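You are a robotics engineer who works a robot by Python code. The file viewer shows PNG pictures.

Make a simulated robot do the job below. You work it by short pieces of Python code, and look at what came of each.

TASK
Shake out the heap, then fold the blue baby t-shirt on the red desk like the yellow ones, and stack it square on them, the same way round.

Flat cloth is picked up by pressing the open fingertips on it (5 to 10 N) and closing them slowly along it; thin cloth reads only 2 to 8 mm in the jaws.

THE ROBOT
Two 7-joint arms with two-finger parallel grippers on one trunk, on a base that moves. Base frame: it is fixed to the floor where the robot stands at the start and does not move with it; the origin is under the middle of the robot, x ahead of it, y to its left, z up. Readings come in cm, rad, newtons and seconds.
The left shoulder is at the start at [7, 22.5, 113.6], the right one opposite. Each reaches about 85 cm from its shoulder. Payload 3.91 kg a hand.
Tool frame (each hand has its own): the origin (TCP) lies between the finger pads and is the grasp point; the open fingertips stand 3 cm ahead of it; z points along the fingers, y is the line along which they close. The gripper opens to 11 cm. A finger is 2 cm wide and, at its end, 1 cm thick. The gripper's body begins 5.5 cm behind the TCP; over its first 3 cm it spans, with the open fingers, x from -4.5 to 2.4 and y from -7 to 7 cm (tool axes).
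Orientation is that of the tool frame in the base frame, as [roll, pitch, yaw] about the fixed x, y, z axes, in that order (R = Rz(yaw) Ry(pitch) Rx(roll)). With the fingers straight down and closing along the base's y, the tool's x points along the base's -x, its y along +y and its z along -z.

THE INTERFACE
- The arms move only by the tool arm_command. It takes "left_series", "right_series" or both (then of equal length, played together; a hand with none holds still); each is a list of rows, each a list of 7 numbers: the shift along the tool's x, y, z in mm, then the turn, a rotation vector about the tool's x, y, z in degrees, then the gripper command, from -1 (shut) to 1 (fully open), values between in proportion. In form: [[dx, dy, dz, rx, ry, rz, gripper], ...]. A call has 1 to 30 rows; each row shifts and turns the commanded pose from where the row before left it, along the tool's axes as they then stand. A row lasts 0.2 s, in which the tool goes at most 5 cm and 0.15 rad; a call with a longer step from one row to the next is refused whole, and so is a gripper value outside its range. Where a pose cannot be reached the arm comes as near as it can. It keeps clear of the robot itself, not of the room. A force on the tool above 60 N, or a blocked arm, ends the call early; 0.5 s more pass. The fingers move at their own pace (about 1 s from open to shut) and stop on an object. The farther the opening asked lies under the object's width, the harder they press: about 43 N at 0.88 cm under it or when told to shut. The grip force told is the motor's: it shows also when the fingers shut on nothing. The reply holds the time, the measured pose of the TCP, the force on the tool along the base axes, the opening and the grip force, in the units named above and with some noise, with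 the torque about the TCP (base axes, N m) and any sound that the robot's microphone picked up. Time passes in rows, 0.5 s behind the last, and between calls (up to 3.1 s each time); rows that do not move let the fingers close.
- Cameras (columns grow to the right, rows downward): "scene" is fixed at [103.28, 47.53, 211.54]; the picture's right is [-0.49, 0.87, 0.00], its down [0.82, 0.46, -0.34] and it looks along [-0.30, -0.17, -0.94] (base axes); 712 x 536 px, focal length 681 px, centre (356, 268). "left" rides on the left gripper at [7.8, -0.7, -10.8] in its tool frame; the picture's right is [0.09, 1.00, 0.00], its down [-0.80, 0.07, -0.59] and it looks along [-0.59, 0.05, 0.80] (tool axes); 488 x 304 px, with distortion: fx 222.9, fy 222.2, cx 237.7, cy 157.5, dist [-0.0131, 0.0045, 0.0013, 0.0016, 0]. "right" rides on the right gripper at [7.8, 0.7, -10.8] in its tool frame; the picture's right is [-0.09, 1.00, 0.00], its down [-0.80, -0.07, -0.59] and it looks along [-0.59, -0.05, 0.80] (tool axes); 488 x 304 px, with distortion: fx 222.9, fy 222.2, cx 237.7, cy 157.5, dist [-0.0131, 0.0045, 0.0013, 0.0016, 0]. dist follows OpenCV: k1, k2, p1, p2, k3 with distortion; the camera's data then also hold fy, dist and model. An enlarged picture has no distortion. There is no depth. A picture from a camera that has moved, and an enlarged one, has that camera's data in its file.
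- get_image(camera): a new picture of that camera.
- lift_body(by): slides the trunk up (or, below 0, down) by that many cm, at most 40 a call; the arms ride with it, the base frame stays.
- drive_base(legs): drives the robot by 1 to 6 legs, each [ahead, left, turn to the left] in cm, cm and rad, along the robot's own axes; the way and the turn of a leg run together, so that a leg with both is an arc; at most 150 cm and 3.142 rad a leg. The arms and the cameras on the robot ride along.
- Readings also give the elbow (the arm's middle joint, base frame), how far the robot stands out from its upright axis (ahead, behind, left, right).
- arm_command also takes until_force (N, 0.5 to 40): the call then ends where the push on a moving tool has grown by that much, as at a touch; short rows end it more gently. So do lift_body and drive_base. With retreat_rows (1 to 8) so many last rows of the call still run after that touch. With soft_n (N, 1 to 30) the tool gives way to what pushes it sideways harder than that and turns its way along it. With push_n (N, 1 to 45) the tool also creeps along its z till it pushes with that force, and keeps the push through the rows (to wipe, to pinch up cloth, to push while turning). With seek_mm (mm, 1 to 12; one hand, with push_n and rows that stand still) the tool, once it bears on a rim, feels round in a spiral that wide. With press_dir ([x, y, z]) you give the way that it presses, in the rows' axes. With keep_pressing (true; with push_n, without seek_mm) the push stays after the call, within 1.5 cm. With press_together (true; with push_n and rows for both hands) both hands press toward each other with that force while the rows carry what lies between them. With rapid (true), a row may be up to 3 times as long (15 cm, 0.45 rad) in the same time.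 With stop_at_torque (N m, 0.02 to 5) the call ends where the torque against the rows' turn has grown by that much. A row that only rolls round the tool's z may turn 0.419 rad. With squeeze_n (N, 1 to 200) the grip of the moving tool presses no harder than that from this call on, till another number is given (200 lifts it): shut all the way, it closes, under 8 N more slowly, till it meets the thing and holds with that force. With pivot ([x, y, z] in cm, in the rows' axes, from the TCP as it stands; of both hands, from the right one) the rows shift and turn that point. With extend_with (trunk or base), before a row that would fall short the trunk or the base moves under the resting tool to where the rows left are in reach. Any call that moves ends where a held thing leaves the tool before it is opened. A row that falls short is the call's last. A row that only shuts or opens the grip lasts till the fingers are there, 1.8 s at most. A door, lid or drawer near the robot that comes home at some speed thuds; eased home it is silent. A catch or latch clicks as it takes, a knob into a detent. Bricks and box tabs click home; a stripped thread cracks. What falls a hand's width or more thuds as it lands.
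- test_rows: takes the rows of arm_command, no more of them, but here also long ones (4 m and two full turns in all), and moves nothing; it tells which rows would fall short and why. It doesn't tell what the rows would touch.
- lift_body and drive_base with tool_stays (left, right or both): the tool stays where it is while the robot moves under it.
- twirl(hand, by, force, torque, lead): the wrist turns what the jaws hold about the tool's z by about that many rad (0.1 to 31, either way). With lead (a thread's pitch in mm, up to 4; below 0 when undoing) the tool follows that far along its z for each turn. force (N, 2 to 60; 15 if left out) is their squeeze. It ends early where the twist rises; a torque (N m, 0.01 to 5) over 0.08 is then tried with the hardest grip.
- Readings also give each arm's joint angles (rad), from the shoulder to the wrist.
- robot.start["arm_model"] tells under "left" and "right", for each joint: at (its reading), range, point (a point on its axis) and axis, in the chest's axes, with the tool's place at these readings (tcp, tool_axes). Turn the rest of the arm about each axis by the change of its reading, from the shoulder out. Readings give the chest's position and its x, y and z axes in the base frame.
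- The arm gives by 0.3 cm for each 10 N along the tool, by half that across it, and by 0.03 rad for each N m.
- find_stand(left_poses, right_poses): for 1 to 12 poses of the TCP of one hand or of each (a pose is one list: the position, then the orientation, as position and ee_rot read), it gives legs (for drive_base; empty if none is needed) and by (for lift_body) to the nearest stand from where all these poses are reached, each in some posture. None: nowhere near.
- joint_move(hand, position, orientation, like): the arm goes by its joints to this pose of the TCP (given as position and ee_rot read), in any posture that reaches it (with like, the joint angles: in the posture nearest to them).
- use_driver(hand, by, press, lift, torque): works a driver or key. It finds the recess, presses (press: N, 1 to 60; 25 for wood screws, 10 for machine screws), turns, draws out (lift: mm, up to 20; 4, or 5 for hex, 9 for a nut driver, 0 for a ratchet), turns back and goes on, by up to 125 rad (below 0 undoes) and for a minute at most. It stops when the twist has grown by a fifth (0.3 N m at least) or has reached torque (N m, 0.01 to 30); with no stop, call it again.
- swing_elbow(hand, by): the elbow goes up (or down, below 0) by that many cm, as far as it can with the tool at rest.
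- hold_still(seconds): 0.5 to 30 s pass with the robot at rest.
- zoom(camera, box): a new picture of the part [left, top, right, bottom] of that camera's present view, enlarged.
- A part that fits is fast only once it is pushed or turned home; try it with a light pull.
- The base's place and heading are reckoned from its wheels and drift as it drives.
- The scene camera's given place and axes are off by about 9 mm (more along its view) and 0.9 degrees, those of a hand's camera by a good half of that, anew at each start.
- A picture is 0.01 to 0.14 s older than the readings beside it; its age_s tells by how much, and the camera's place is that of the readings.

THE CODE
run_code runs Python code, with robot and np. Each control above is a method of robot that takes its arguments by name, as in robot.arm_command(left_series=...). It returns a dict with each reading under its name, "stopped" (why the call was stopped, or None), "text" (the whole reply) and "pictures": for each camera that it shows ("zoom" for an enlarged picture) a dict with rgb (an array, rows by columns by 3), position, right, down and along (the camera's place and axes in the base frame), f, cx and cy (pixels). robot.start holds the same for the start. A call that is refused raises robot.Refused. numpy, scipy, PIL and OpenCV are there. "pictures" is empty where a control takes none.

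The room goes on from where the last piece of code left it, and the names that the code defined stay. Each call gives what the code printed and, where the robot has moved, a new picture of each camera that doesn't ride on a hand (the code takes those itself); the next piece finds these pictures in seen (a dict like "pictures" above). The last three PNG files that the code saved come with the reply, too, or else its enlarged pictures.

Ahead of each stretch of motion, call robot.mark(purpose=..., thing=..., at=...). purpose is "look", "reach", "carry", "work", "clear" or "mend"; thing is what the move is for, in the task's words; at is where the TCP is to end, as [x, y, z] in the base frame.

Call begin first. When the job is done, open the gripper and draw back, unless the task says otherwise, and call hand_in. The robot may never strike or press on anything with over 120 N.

Request:
begin()

```text
The code runs in /workdir/runs/start0.
time: 0.0
left_position: [42.26, 44.62, 114.58]
left_ee_rot: [-3.142, -0.002, 3.142]
left_wrist_force: [0.0, 0.0, 0.0]
left_wrist_torque: [0.0, 0.0, 0.0]
left_finger_gap: 11.0
left_grip_force: 0.1
left_joint angles: [-0.134, 2.548, 0.098, 1.546, -1.463, 0.965, 1.728]
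left_elbow: [12.3, 39.1, 138.1]
right_position: [44.33, 0.35, 115.05]
right_ee_rot: [-3.14, -0.002, 3.142]
right_wrist_force: [0.0, 0.0, 0.0]
right_wrist_torque: [0.0, 0.0, 0.0]
right_finger_gap: 11.0
right_grip_force: 0.1
right_joint angles: [2.883, -0.035, -2.431, 1.627, -0.485, 1.262, -2.908]
right_elbow: [16.1, -20.19, 142.2]
trunk travel left (down, up): [-63.1, 30.9]
robot x, y, heading: [0.05, -0.06, -0.002]
stands out: [49.0, 26.0, 52.0, 29.0]
chest position: [0.37, 0.2, 113.62]
chest axes: [[1.0, 0.0, -0.0032], [0.0, 1.0, -0.0018], [0.0032, 0.0018, 1.0]]
at 0 s; pictures: scene
```

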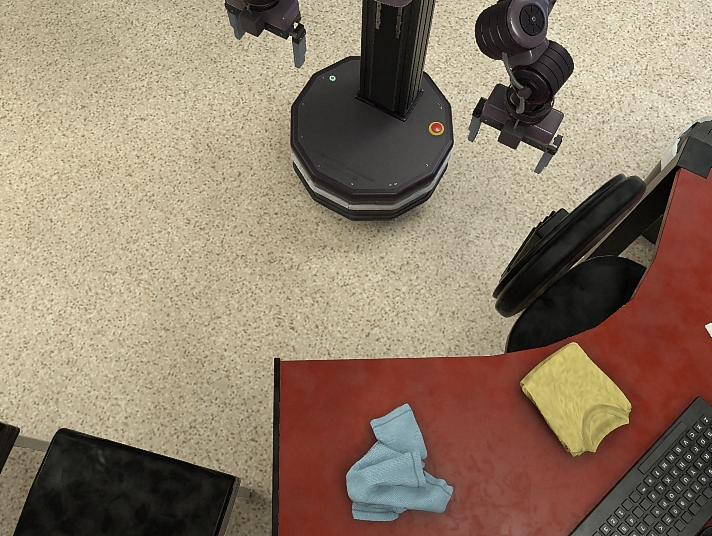

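```python
from PIL import Image
import cv2
def save(p,name): Image.fromarray(p['rgb']).save(name)
print(robot.start.keys())
z1=robot.zoom(camera='scene',box=[325,385,475,535])['pictures']['zoom']; save(z1,'z1.png')
z2=robot.zoom(camera='scene',box=[505,330,645,470])['pictures']['zoom']; save(z2,'z2.png')
l=robot.get_image(camera='left')['pictures']['left']; r=robot.get_image(camera='right')['pictures']['right']
Image.fromarray(np.vstack([l['rgb'],r['rgb']])).resize((976,1216)).save('lr.png')
for p in (z1,l,r): print({k:v for k,v in p.items() if k!='rgb'}, p['rgb'].shape)
print(robot.start['arm_model'])
```

```text
dict_keys(['stopped', 'text', 'time', 'left_position', 'left_ee_rot', 'left_wrist_force', 'left_wrist_torque', 'left_finger_gap', 'left_grip_force', 'left_joint angles', 'left_elbow', 'right_position', 'right_ee_rot', 'right_wrist_force', 'right_wrist_torque', 'right_finger_gap', 'right_grip_force', 'right_joint angles', 'right_elbow', 'trunk travel left (down, up)', 'robot x, y, heading', 'stands out', 'chest position', 'chest axes', 'pictures', 'arm_model'])
{'position': array([103.28,  47.53, 211.54]), 'right': array([-0.4913,  0.871 ,  0.    ]), 'down': array([ 0.8184,  0.4616, -0.3423]), 'along': array([-0.2982, -0.1682, -0.9396]), 'f': 2433.4, 'cx': 198.8, 'cy': -418.1, 'age_s': 0.132} (536, 712, 3)
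{'position': array([ 34.52,  43.93, 125.37]), 'right': array([-8.730e-02,  9.962e-01, -4.000e-04]), 'down': array([0.8028, 0.0706, 0.592 ]), 'along': array([ 0.5899,  0.0514, -0.8059]), 'f': 222.9, 'cx': 237.7, 'cy': 157.5, 'fy': 222.2, 'dist': array([-0.0131,  0.0045,  0.0013,  0.0016,  0.    ]), 'model': 'radial', 'age_s': 0.117} (304, 488, 3)
{'position': array([ 36.61,   1.09, 125.88]), 'right': array([ 0.0885,  0.9961, -0.0013]), 'down': array([ 0.8026, -0.0705,  0.5924]), 'along': array([ 0.59  , -0.0534, -0.8056]), 'f': 222.9, 'cx': 237.7, 'cy': 157.5, 'fy': 222.2, 'dist': array([-0.0131,  0.0045,  0.0013,  0.0016,  0.    ]), 'model': 'radial', 'age_s': 0.123} (304, 488, 3)
{'left': {'at': [-0.13491, 2.54836, 0.09809, 1.54654, -1.46328, 0.96587, 1.72753], 'range': [[-1.15192, 2.96706], [-0.40143, 2.56563], [-2.56563, 2.56563], [0.03491, 2.51327], [-1.46608, 1.46608], [-2.00713, 2.00713], [-3.00197, 3.00197]], 'point': [[6.63, 15.3, 0.07], [6.63, 22.3, 0.08], [7.61, 27.32, 7.49], [11.89, 38.86, 24.62], [40.45, 38.06, 24.65], [41.43, 44.16, 20.41], [41.45, 44.18, 14.91]], 'axis': [[0.0, -1.0, -0.0018], [0.9913, 0.0002, -0.1313], [-0.1089, -0.5575, -0.823], [0.0241, 0.8262, -0.5629], [-0.0848, -0.5593, -0.8246], [-0.9878, 0.1558, -0.0042], [-0.0047, -0.0029, 1.0]], 'slides': [False, False, False, False, False, False, False], 'tcp': [41.52, 44.22, 1.41], 'tool_axes': [[-1.0, -0.0002, -0.0047], [-0.0003, 1.0, 0.0029], [0.0047, 0.0029, -1.0]]}, 'right': {'at': [2.88398, -0.03438, -2.43089, 1.62595, -0.48468, 1.2617, -2.90772], 'range': [[-1.15192, 2.96706], [-0.40143, 2.56563], [-2.56563, 2.56563], [0.03491, 2.51327], [-1.46608, 1.46608], [-2.00713, 2.00713], [-3.00197, 3.00197]], 'point': [[6.63, -15.7, 0.01], [6.63, -22.7, 0.0], [8.9, -22.41, 8.71], [15.63, -20.42, 28.6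], [36.53, -1.77, 22.98], [43.49, -0.1, 20.73], [43.52, -0.09, 15.23]], 'axis': [[0.0, -1.0, -0.0018], [0.9678, 0.0005, -0.2516], [0.2514, 0.0326, 0.9673], [-0.6379, 0.7572, 0.1403], [0.2912, 0.0685, 0.9542], [-0.2323, 0.9726, 0.0011], [0.005, 0.0023, -1.0]], 'slides': [False, False, False, False, False, False, False], 'tcp': [43.59, -0.06, 1.73], 'tool_axes': [[-1.0, -0.0005, -0.005], [-0.0005, 1.0, 0.0023], [0.005, 0.0023, -1.0]]}}
at 0 s; pictures: z1.png, z2.png, lr.png
```

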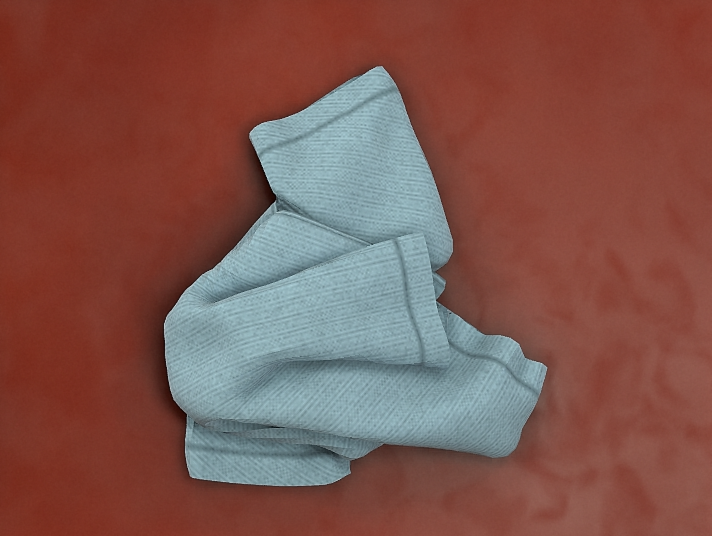

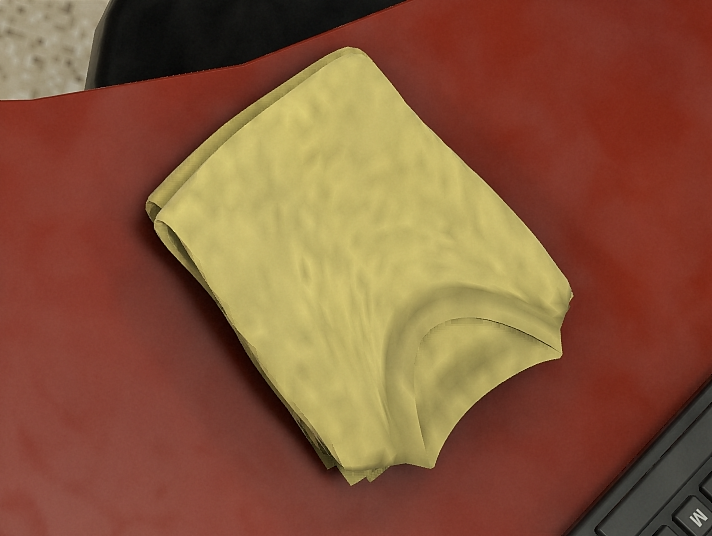

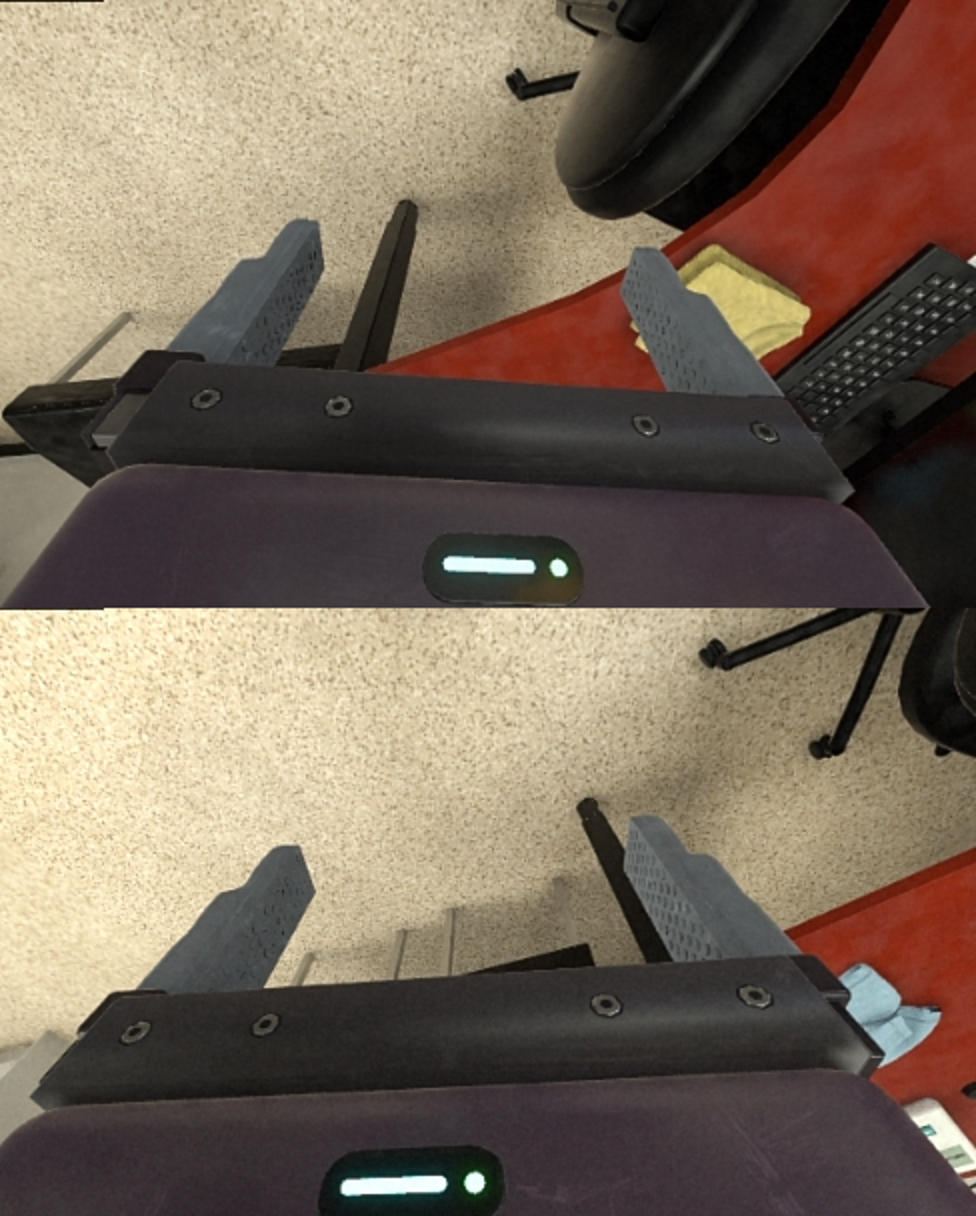

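```python
def ray(p,u,v):
    if 'dist' in p and p.get('dist') is not None:
        K=np.array([[p['f'],0,p['cx']],[0,p['fy'],p['cy']],[0,0,1]])
        x,y=cv2.undistortPoints(np.array([[[u,v]]],float),K,np.array(p['dist']))[0,0]
    else:
        x=(u-p['cx'])/p['f']; y=(v-p['cy'])/p.get('fy',p['f'])
    d=np.array(p['right'])*x+np.array(p['down'])*y+np.array(p['along'])
    return np.array(p['position'],float), d/np.linalg.norm(d)
def onz(p,u,v,z):
    o,d=ray(p,u,v); return o+d*(z-o[2])/d[2]
def tri(*obs):
    A=np.zeros((3,3));b=np.zeros(3);rs=[]
    for p,u,v in obs:
        o,d=ray(p,u,v);M=np.eye(3)-np.outer(d,d);A+=M;b+=M@o;rs.append((o,M))
    x=np.linalg.solve(A,b)
    return x,[round(float(np.linalg.norm(M@(x-o))),2) for o,M in rs]
def proj(p,X):
    X=np.atleast_2d(np.array(X,float))-np.array(p['position'])
    x=X@np.array(p['right'])/(X@np.array(p['along'])); y=X@np.array(p['down'])/(X@np.array(p['along']))
    if 'dist' in p and p.get('dist') is not None:
        k1,k2,p1,p2,k3=p['dist']; r2=x*x+y*y; f=1+k1*r2+k2*r2**2
        x,y=x*f+2*p1*x*y+p2*(r2+2*x*x), y*f+p1*(r2+2*y*y)+2*p2*x*y
    return np.stack([x*p['f']+p['cx'],y*p.get('fy',p['f'])+p['cy']],1)
np.set_printoptions(precision=2,suppress=True)
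zl=robot.zoom(camera='left',box=[300,90,488,230])['pictures']['zoom']; save(zl,'zl.png')
zr=robot.zoom(camera='right',box=[370,110,488,290])['pictures']['zoom']; save(zr,'zr.png')
sc=robot.get_image(camera='scene')['pictures']['scene']
Image.fromarray(sc['rgb']).resize((1424,1072),Image.LANCZOS).save('sc.png')
print(zl['rgb'].shape,zr['rgb'].shape)
```

```text
(308, 488, 3) (308, 488, 3)
at 0 s; pictures: zl.png, zr.png, sc.png
```

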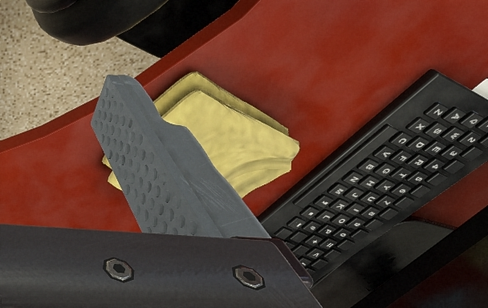

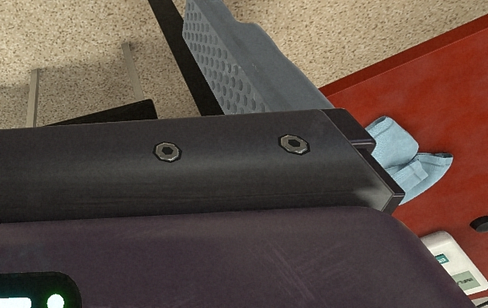

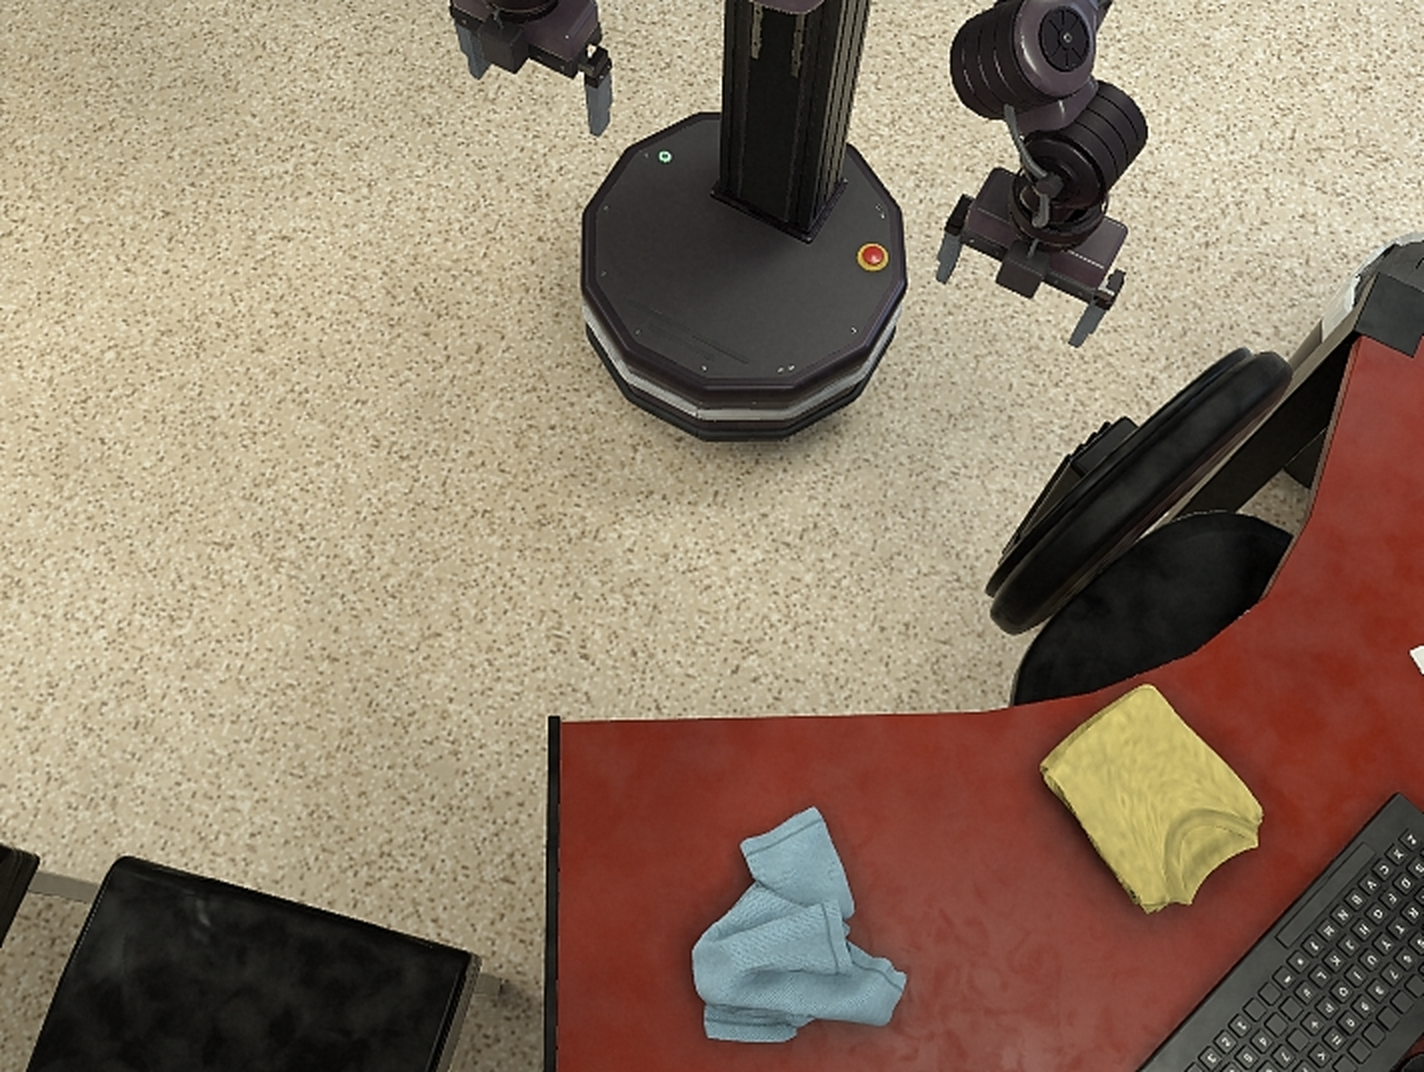

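```python
print(tri((sc,698.5,397),(zl,432,69)))
print(tri((z2,355,48),(zl,198,90)))
print(tri((z2,573,293),(zl,299,142)))
print(tri((z2,562,357),(zl,291,168)))
print(tri((z1,381,67),(zr,386,116)))
print(tri((z1,547,365),(zr,453,157)))
zz=robot.zoom(camera='left',box=[320,110,420,180])['pictures']['zoom']; Image.fromarray(zz['rgb']).resize((1220,770),Image.LANCZOS).save('a.png')
zz2=robot.zoom(camera='right',box=[400,165,488,270])['pictures']['zoom']; Image.fromarray(zz2['rgb']).resize((1220,770),Image.LANCZOS).save('b.png')
```

```text
(array([52.43, 94.1 , 82.  ]), [0.63, 0.63])
(array([55.21, 69.51, 85.16]), [1.15, 1.15])
(array([60.84, 83.52, 83.92]), [0.94, 0.94])
(array([64.04, 84.17, 84.18]), [0.99, 0.99])
(array([80.33, 47.03, 82.07]), [1.25, 1.25])
(array([89.67, 61.12, 82.87]), [1.01, 1.01])
at 0 s; pictures: a.png, b.png
```

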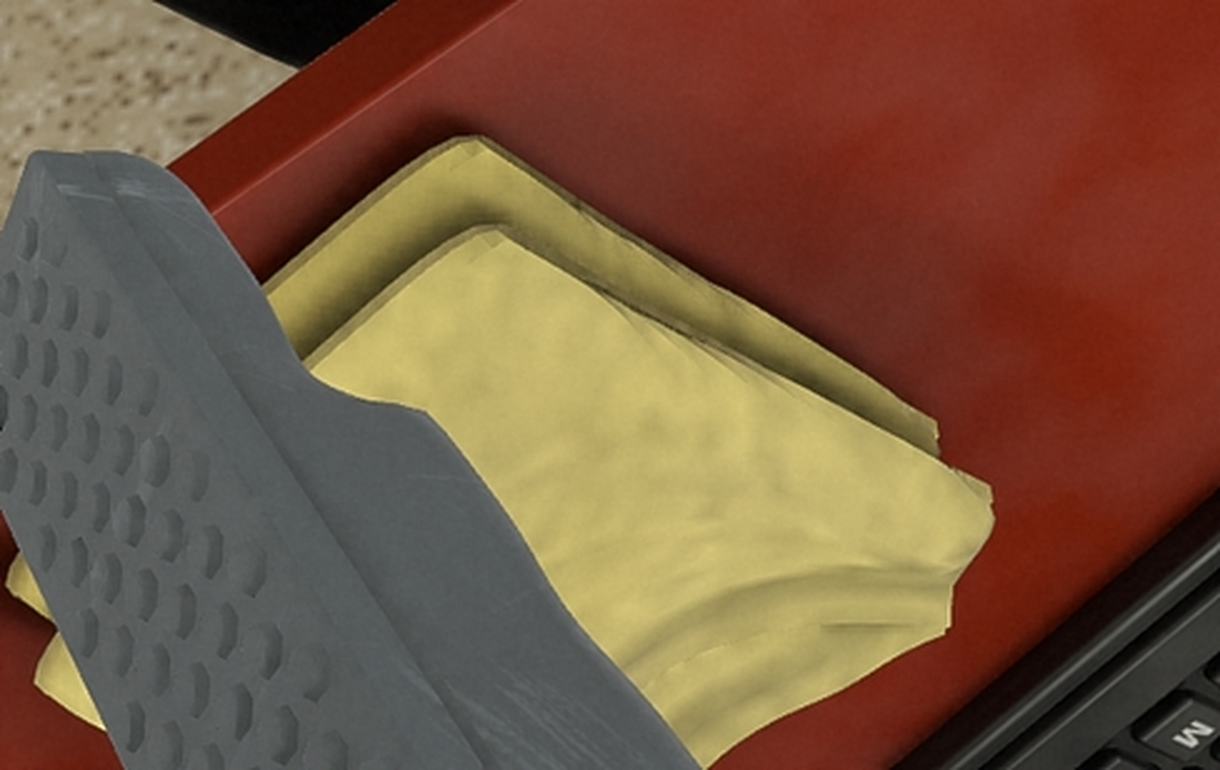

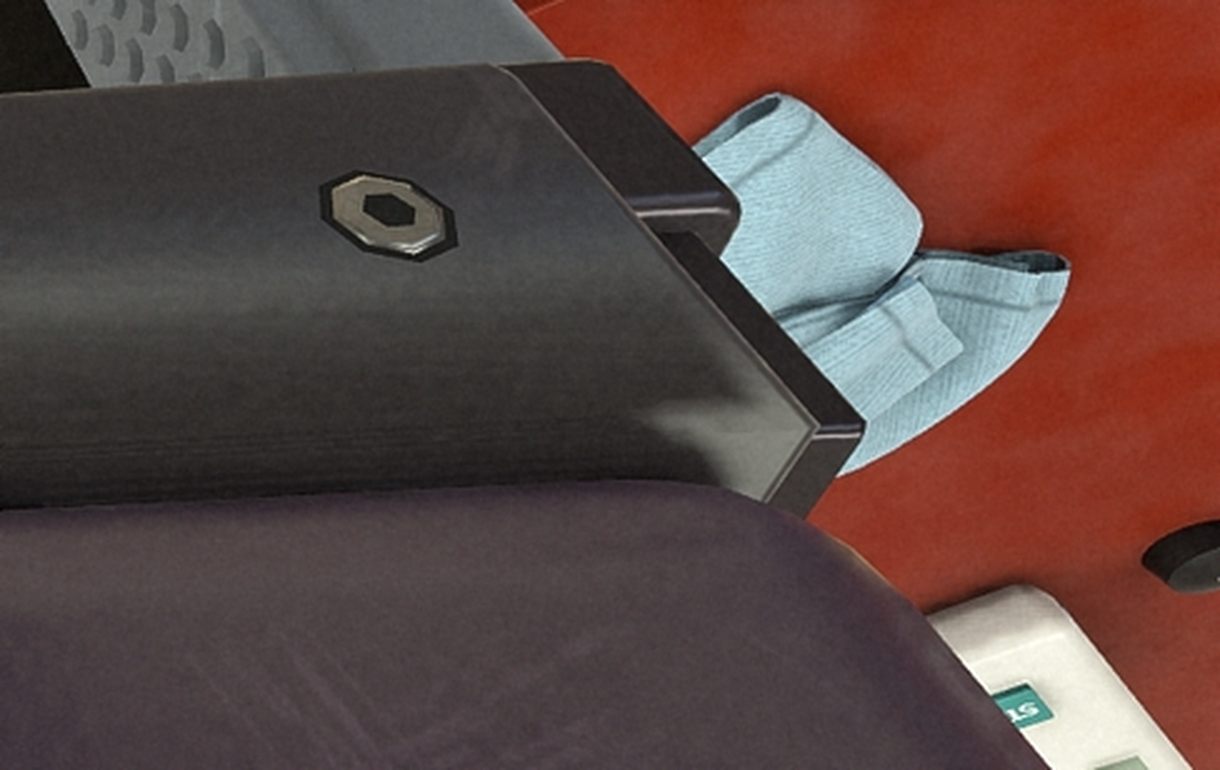

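```python
ZT=80.0
for n,(u,v) in dict(c0=(280,361),c1=(500,355),c2=(280,535),e2=(600,322),e3=(650,265),kb0=(698,397),kb1=(570,535),chair=(500,310),br=(711,535)).items(): print(n,onz(sc,u,v,ZT))
for n,(u,v) in dict(a=(355,48),b=(157,218),c=(345,470),d=(573,293),n1=(433,467),n2=(562,357)).items(): print(n,onz(z2,u,v,84))
for n,(u,v) in dict(a=(381,67),b=(250,133),c=(425,235),d=(450,365),e=(547,365),f=(190,477),g=(345,475)).items(): print(n,onz(z1,u,v,81.5))
for n,(u,v) in dict(a=(0,0),b=(711,0),c=(0,535),d=(711,535)).items(): print(n,onz(sc,u,v,ZT))
for n,(p,u,v) in dict(w1=(zz2,1025/2.5,585/2.5),w2=(zz2,930/2.5,620/2.5),w3=(zz2,1190/2.5,765/2.5),m=(zz2,1145/2.5,565/2.5)).items(): print(n,onz(p,u,v,82))
print('legs', onz(l,205,101,2),onz(l,183,183,2),onz(r,294,98,2),onz(r,325,172,2), 'casters',onz(l,258,42,2),onz(r,356,22,2),onz(r,412,70,2))
```

```text
c0 [85.73 20.54 80.  ]
c1 [63.48 57.56 80.  ]
c2 [112.77  37.19  80.  ]
e2 [47.58 72.09 80.  ]
e3 [31.22 76.39 80.  ]
kb0 [52.22 94.24 80.  ]
kb1 [87.14 82.62 80.  ]
chair [55.14 53.62 80.  ]
br [ 74.68 104.72  80.  ]
a [55.45 68.69 84.  ]
b [68.09 63.62 84.  ]
c [74.61 76.37 84.  ]
d [61.5 82.7 84. ]
n1 [72.43 79.95 84.  ]
n2 [64.62 83.37 84.  ]
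a [81.11 46.12 81.5 ]
b [87.53 41.73 81.5 ]
c [87.62 52.15 81.5 ]
d [92.68 56.23 81.5 ]
e [90.26 60.53 81.5 ]
f [103.84  47.34  81.5 ]
g [99.94 54.07 81.5 ]
a [ 43.88 -84.06  80.  ]
b [-39.94  64.56  80.  ]
c [137.52  -6.68  80.  ]
d [ 74.68 104.72  80.  ]
w1 [112.72  72.6   82.  ]
w2 [115.41  69.56  82.  ]
w3 [131.    89.89  82.  ]
m [111.5   77.31  82.  ]
legs [85.85 29.33  2.  ] [152.16  12.92   2.  ] [87.57 28.99  2.  ] [145.86  54.69   2.  ] casters [52.5  55.57  2.  ] [51.83 56.24  2.  ] [77.12 91.09  2.  ]
at 0 s; pictures: none, as the robot has not moved
```

```python
print('chair tip',tri((sc,503,313),(l,300,107)), tri((sc,505,316),(l,305,109)))
print(tri((sc,497,300),(l,283,92)))
C0=np.array([85.73,20.54]); TH=np.radians(31)
U=np.array([np.cos(TH),np.sin(TH)]);V=np.array([-np.sin(TH),np.cos(TH)])
def D(u,v,z=None):
    p=C0+u*U+v*V
    return p if z is None else np.array([p[0],p[1],z])
def toD(p):
    p=np.array(p,float); q=p[:2]-C0
    return np.array([q@U,q@V]+list(p[2:]))
za=robot.zoom(camera='scene',box=[340,440,440,525])['pictures']['zoom']; Image.fromarray(za['rgb']).resize((1424,1072),Image.LANCZOS).save('a.png')
zb=robot.zoom(camera='scene',box=[365,398,465,500])['pictures']['zoom']; Image.fromarray(zb['rgb']).resize((1424,1072),Image.LANCZOS).save('b.png')
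zc=robot.zoom(camera='left',box=[220,0,488,160])['pictures']['zoom']; Image.fromarray(zc['rgb']).resize((976,616),Image.LANCZOS).save('c.png')
```

```text
chair tip (array([54.04, 56.86, 79.07]), [2.57, 2.57]) (array([54.37, 57.69, 79.43]), [2.84, 2.84])
(array([51.62, 53.92, 76.38]), [1.68, 1.68])
at 0 s; pictures: a.png, b.png, c.png
```

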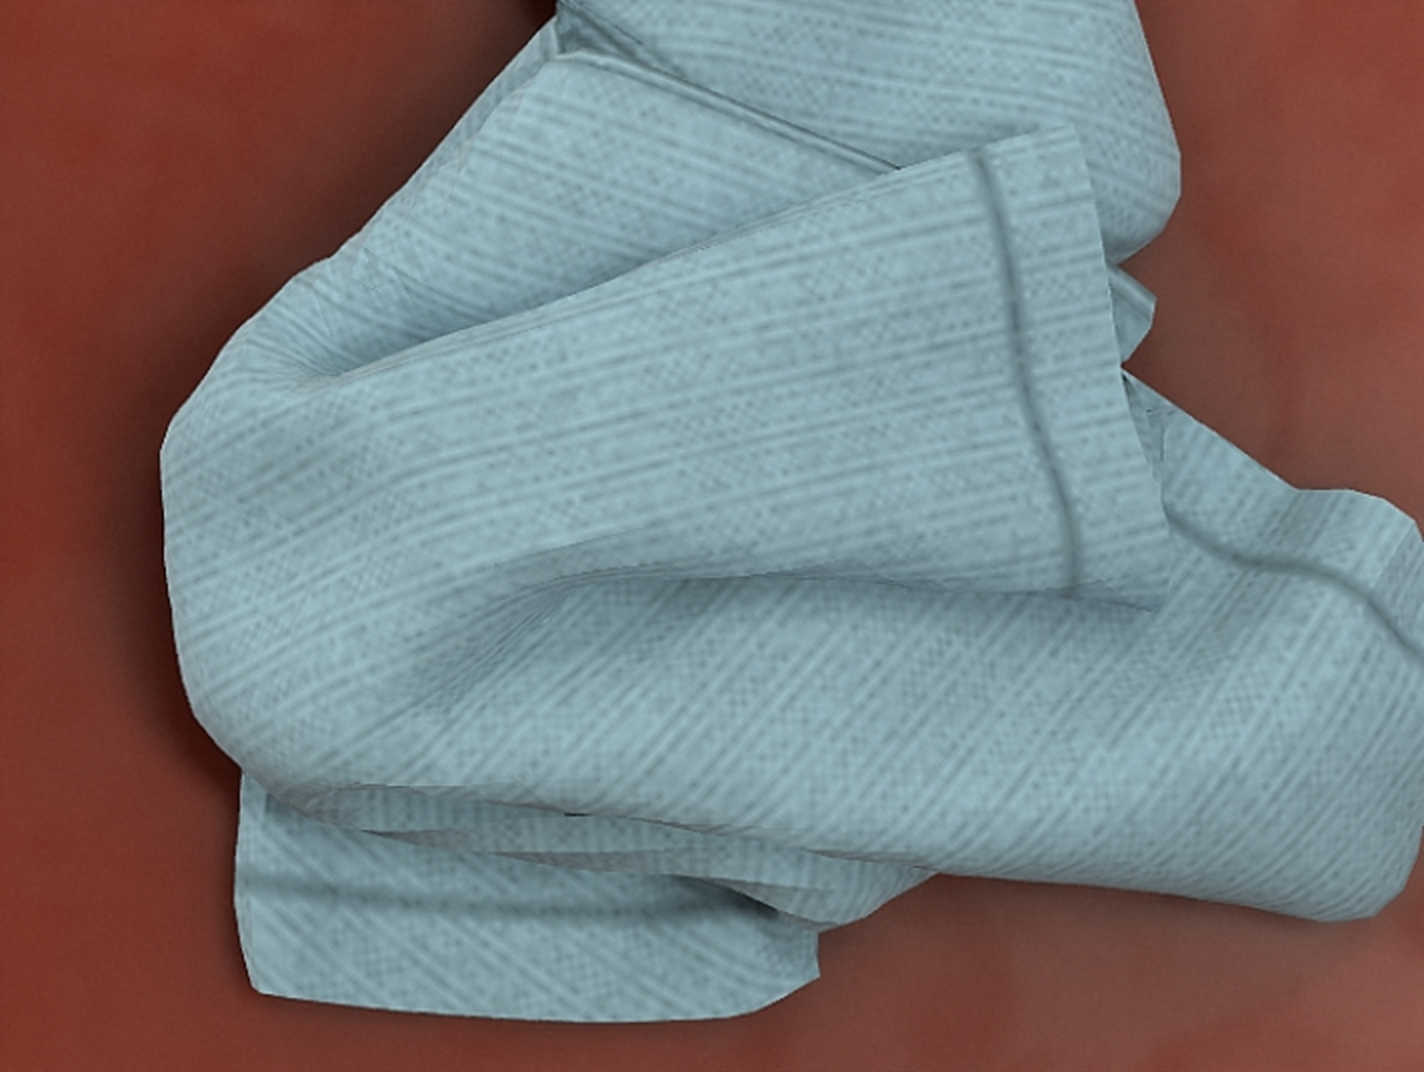

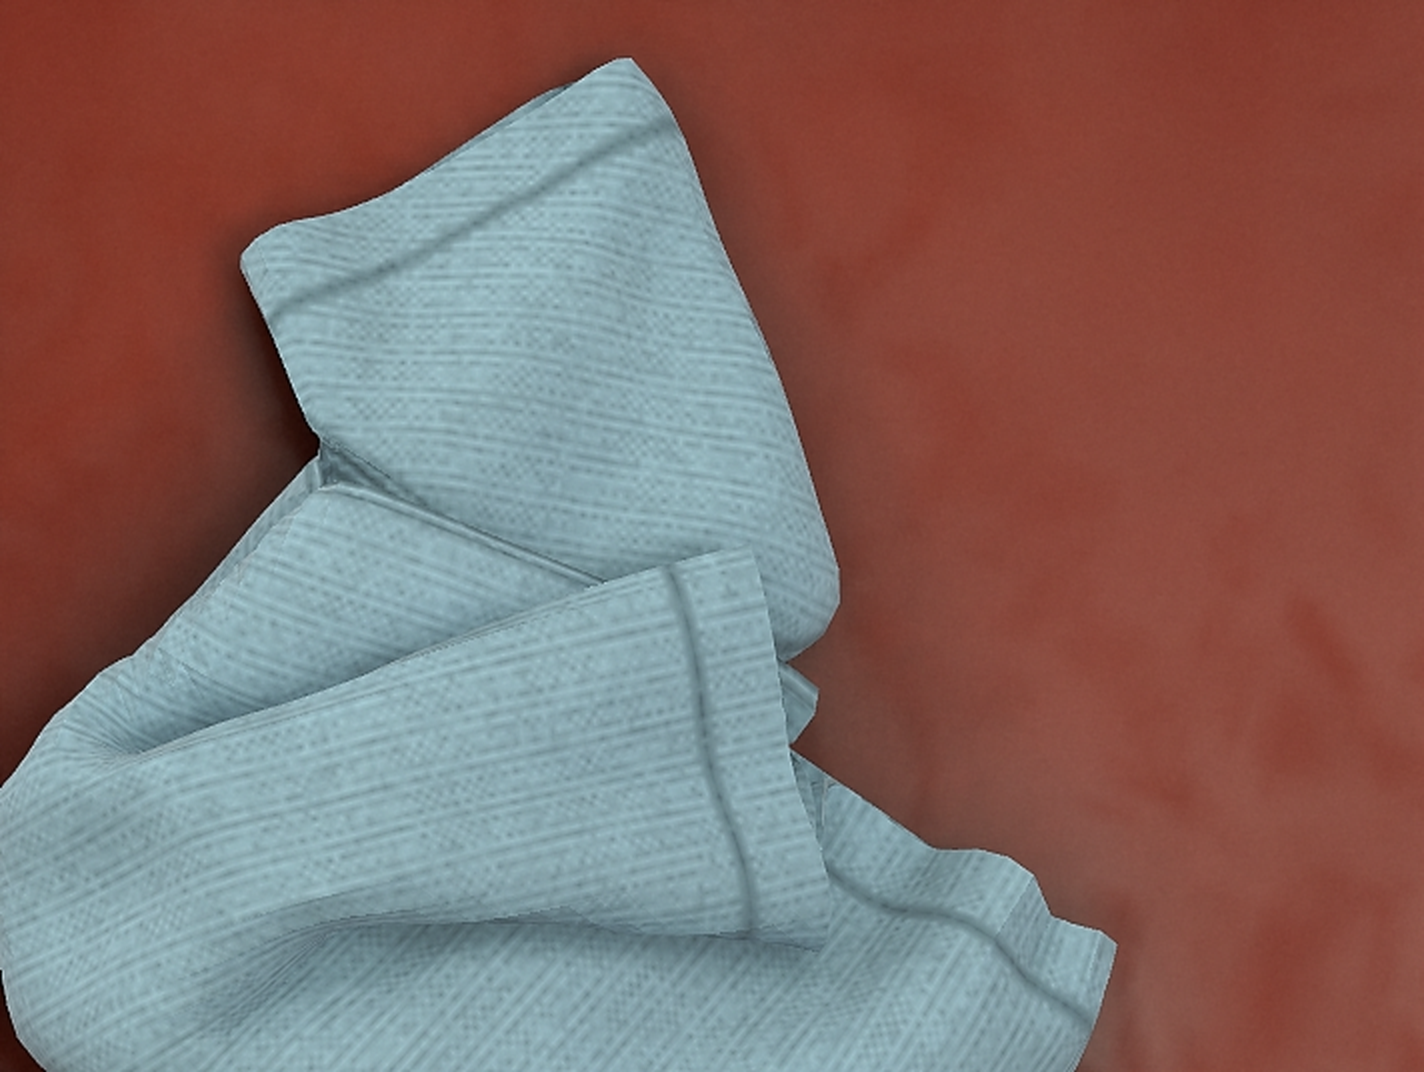

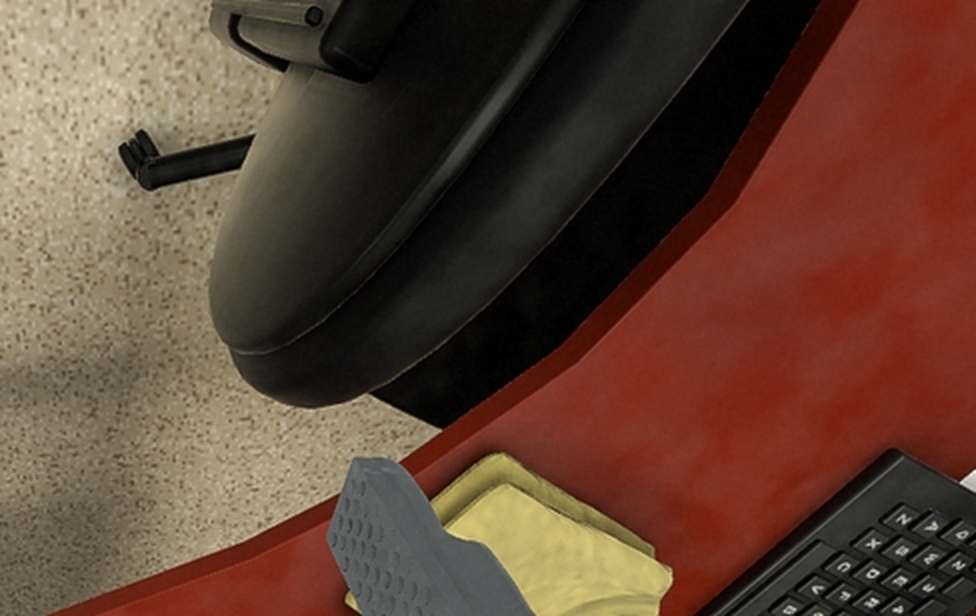

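```python
zd=robot.zoom(camera='scene',box=[480,160,680,330])['pictures']['zoom']; Image.fromarray(zd['rgb']).resize((1068,804),Image.LANCZOS).save('a.png')
# seam line of chair back in left cam
seam=[(232,350),(280,350),(330,312),(400,232),(480,135),(580,5)]
im=np.array(Image.open('a.png'))
for (u,v) in seam:
    for z,c in ((80,(255,0,0)),(90,(0,255,0)),(100,(0,0,255)),(105,(255,255,0))):
        q=proj(zd,onz(zc,u/2,v/2,z))[0]*1.5; cv2.circle(im,tuple(int(x) for x in q),4,c,-1)
Image.fromarray(im).save('a.png')
zr2=robot.zoom(camera='right',box=[260,0,488,150])['pictures']['zoom']; Image.fromarray(zr2['rgb']).resize((976,616),Image.LANCZOS).save('c.png')
for n,(u,v) in dict(a=(381,67),b=(250,133),sh=(450,250),A=(425,235),d=(450,365),B=(547,365),B2=(515,455),f=(190,477),g=(345,475),fold=(165,330)).items(): print(n,toD(onz(z1,u,v,81.5)))
```

```text
a [ 9.21 24.3  81.5 ]
b [12.46 17.24 81.5 ]
sh [18.69 27.37 81.5 ]
A [17.9  26.12 81.5 ]
d [24.34 27.01 81.5 ]
B [24.48 31.95 81.5 ]
B2 [28.74 30.01 81.5 ]
f [29.33 13.64 81.5 ]
g [29.45 21.42 81.5 ]
fold [22.24 12.55 81.5 ]
at 0 s; pictures: a.png, c.png
```

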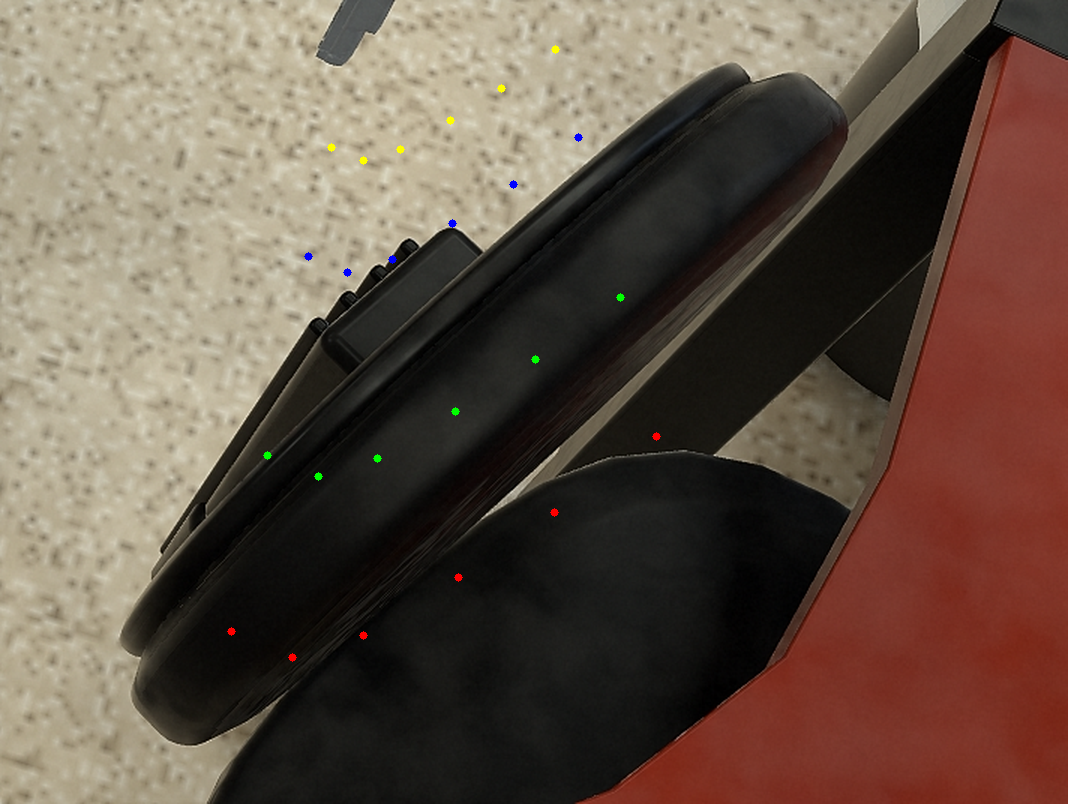

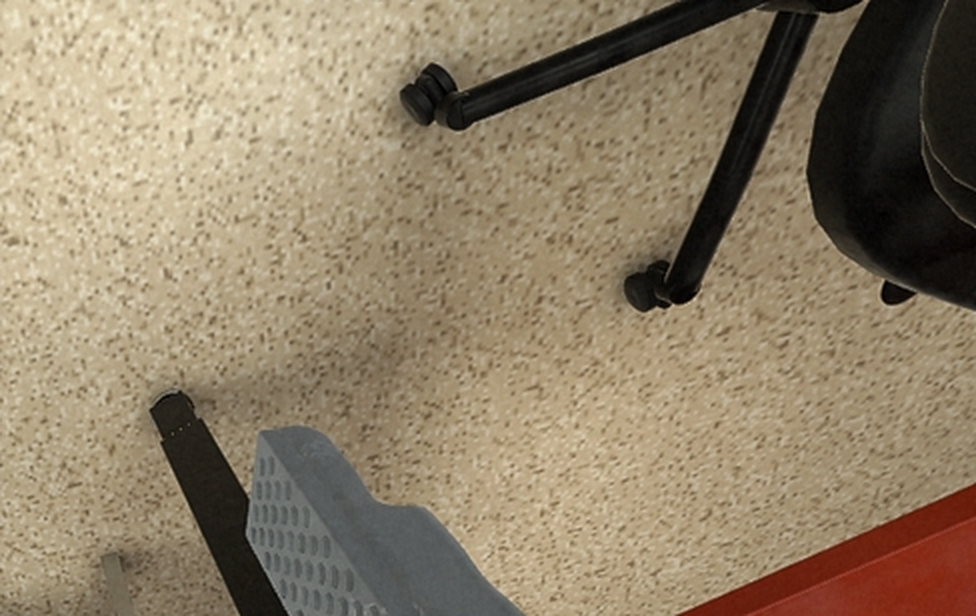

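```python
from scipy.spatial.transform import Rotation as Rot, Slerp
S=dict(robot.start)
def upd(r,show=True):
    global S
    S={**S,**{k:v for k,v in r.items() if k!='pictures'}}
    if show:
        print('t',r.get('time'),'stopped',r.get('stopped'))
        for h in ('left','right'):
            if h+'_position' in r: print(' ',h,'D',toD(r[h+'_position']),'rot',np.array(r[h+'_ee_rot']),'F',r.get(h+'_wrist_force'),'gap',r.get(h+'_finger_gap'),'gf',r.get(h+'_grip_force'),'elb',toD(r[h+'_elbow']),'q',np.array(r[h+'_joint angles']))
    return r
tgt=D(-26,16); th=np.radians(43)
Vm=np.array([[np.sin(th),-(1-np.cos(th))],[1-np.cos(th),np.sin(th)]])/th
leg=np.linalg.solve(Vm,tgt); print(tgt,leg)
robot.mark(purpose='reach',thing='blue baby t-shirt',at=[87.4,51.3,115])
r=upd(robot.drive_base(legs=[[float(leg[0]),float(leg[1]),float(th)]])); print(r['text'])
def hands(name='lr.png',s=2):
    global l,rr
    l=robot.get_image(camera='left')['pictures']['left']; rr=robot.get_image(camera='right')['pictures']['right']
    Image.fromarray(np.vstack([l['rgb'],rr['rgb']])).resize((488*s,608*s),Image.LANCZOS).save(name)
l0,r0=l,robot.start['pictures'].get('right')
hands()
```

```text
[55.2  20.86] [60.42 -0.84]
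t 4.2 stopped None
  left D [  6.52  70.41 114.58] rot [-3.14 -0.   -2.36] F [-1.5, 0.4, -1.2] gap 11.0 gf 0.0 elb [-21.34  57.93 138.1 ] q [-0.13  2.55  0.1   1.55 -1.47  0.97  1.72]
  right D [ 19.04  27.88 115.02] rot [-3.14 -0.   -2.36] F [-0.8, -0.3, 1.2] gap 11.0 gf 0.0 elb [ -3.63   1.2  142.2 ] q [ 2.89 -0.03 -2.43  1.63 -0.48  1.26 -2.91]
time: 4.2
left_position: [55.05, 84.25, 114.58]
left_ee_rot: [-3.14, -0.003, -2.36]
left_wrist_force: [-1.5, 0.4, -1.2]
left_wrist_torque: [-0.13, -0.2, -0.03]
left_finger_gap: 11.0
left_grip_force: 0.0
left_joint angles: [-0.133, 2.548, 0.098, 1.546, -1.466, 0.967, 1.724]
left_elbow: [37.6, 59.2, 138.1]
right_position: [87.69, 54.24, 115.02]
right_ee_rot: [-3.14, -0.003, -2.36]
right_wrist_force: [-0.8, -0.3, 1.2]
right_wrist_torque: [0.16, -0.07, -0.03]
right_finger_gap: 11.0
right_grip_force: 0.0
right_joint angles: [2.887, -0.033, -2.429, 1.628, -0.485, 1.262, -2.908]
right_elbow: [82.0, 19.7, 142.2]
trunk travel left (down, up): [-63.1, 30.9]
robot x, y, heading: [56.17, 22.7, 0.784]
stands out: [49.0, 26.0, 52.0, 29.0]
chest position: [56.63, 23.27, 113.61]
chest axes: [[0.71, 0.7042, -0.0044], [-0.7042, 0.71, -0.0019], [0.0018, 0.0045, 1.0]]
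at 4 s; pictures: scene, lr.png
```

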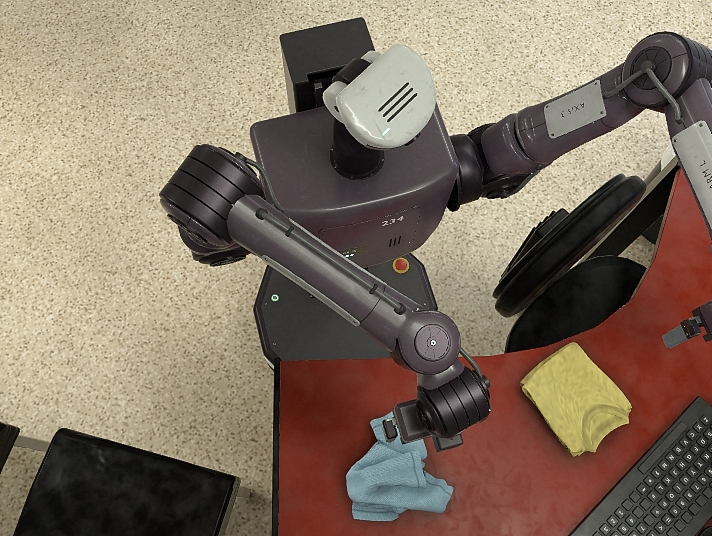

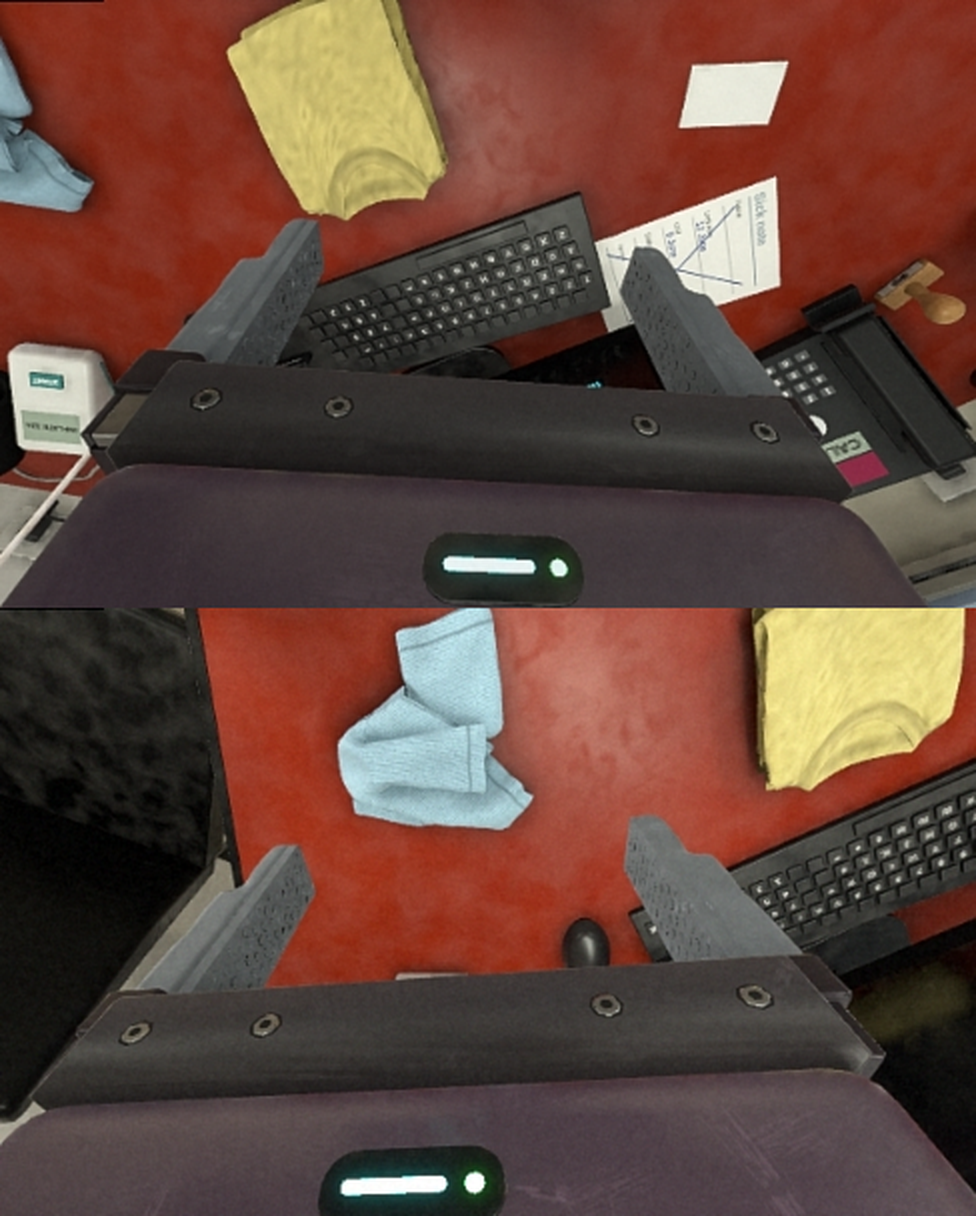

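```python
def zoom(cam,box,name=None,s=2):
    p=robot.zoom(camera=cam,box=list(box))['pictures']['zoom']
    if name:
        h,w=p['rgb'].shape[:2]; Image.fromarray(p['rgb']).resize((int(w*s),int(h*s)),Image.LANCZOS).save(name)
    return p
l1,r1=l,rr
ra=zoom('right',[130,0,310,114],'a.png',2.5)
rb=zoom('right',[308,0,488,114],'b.png',2.5)
la=zoom('left',[80,0,260,114],'c.png',2.5)
```

```text
at 4 s; pictures: a.png, b.png, c.png
```

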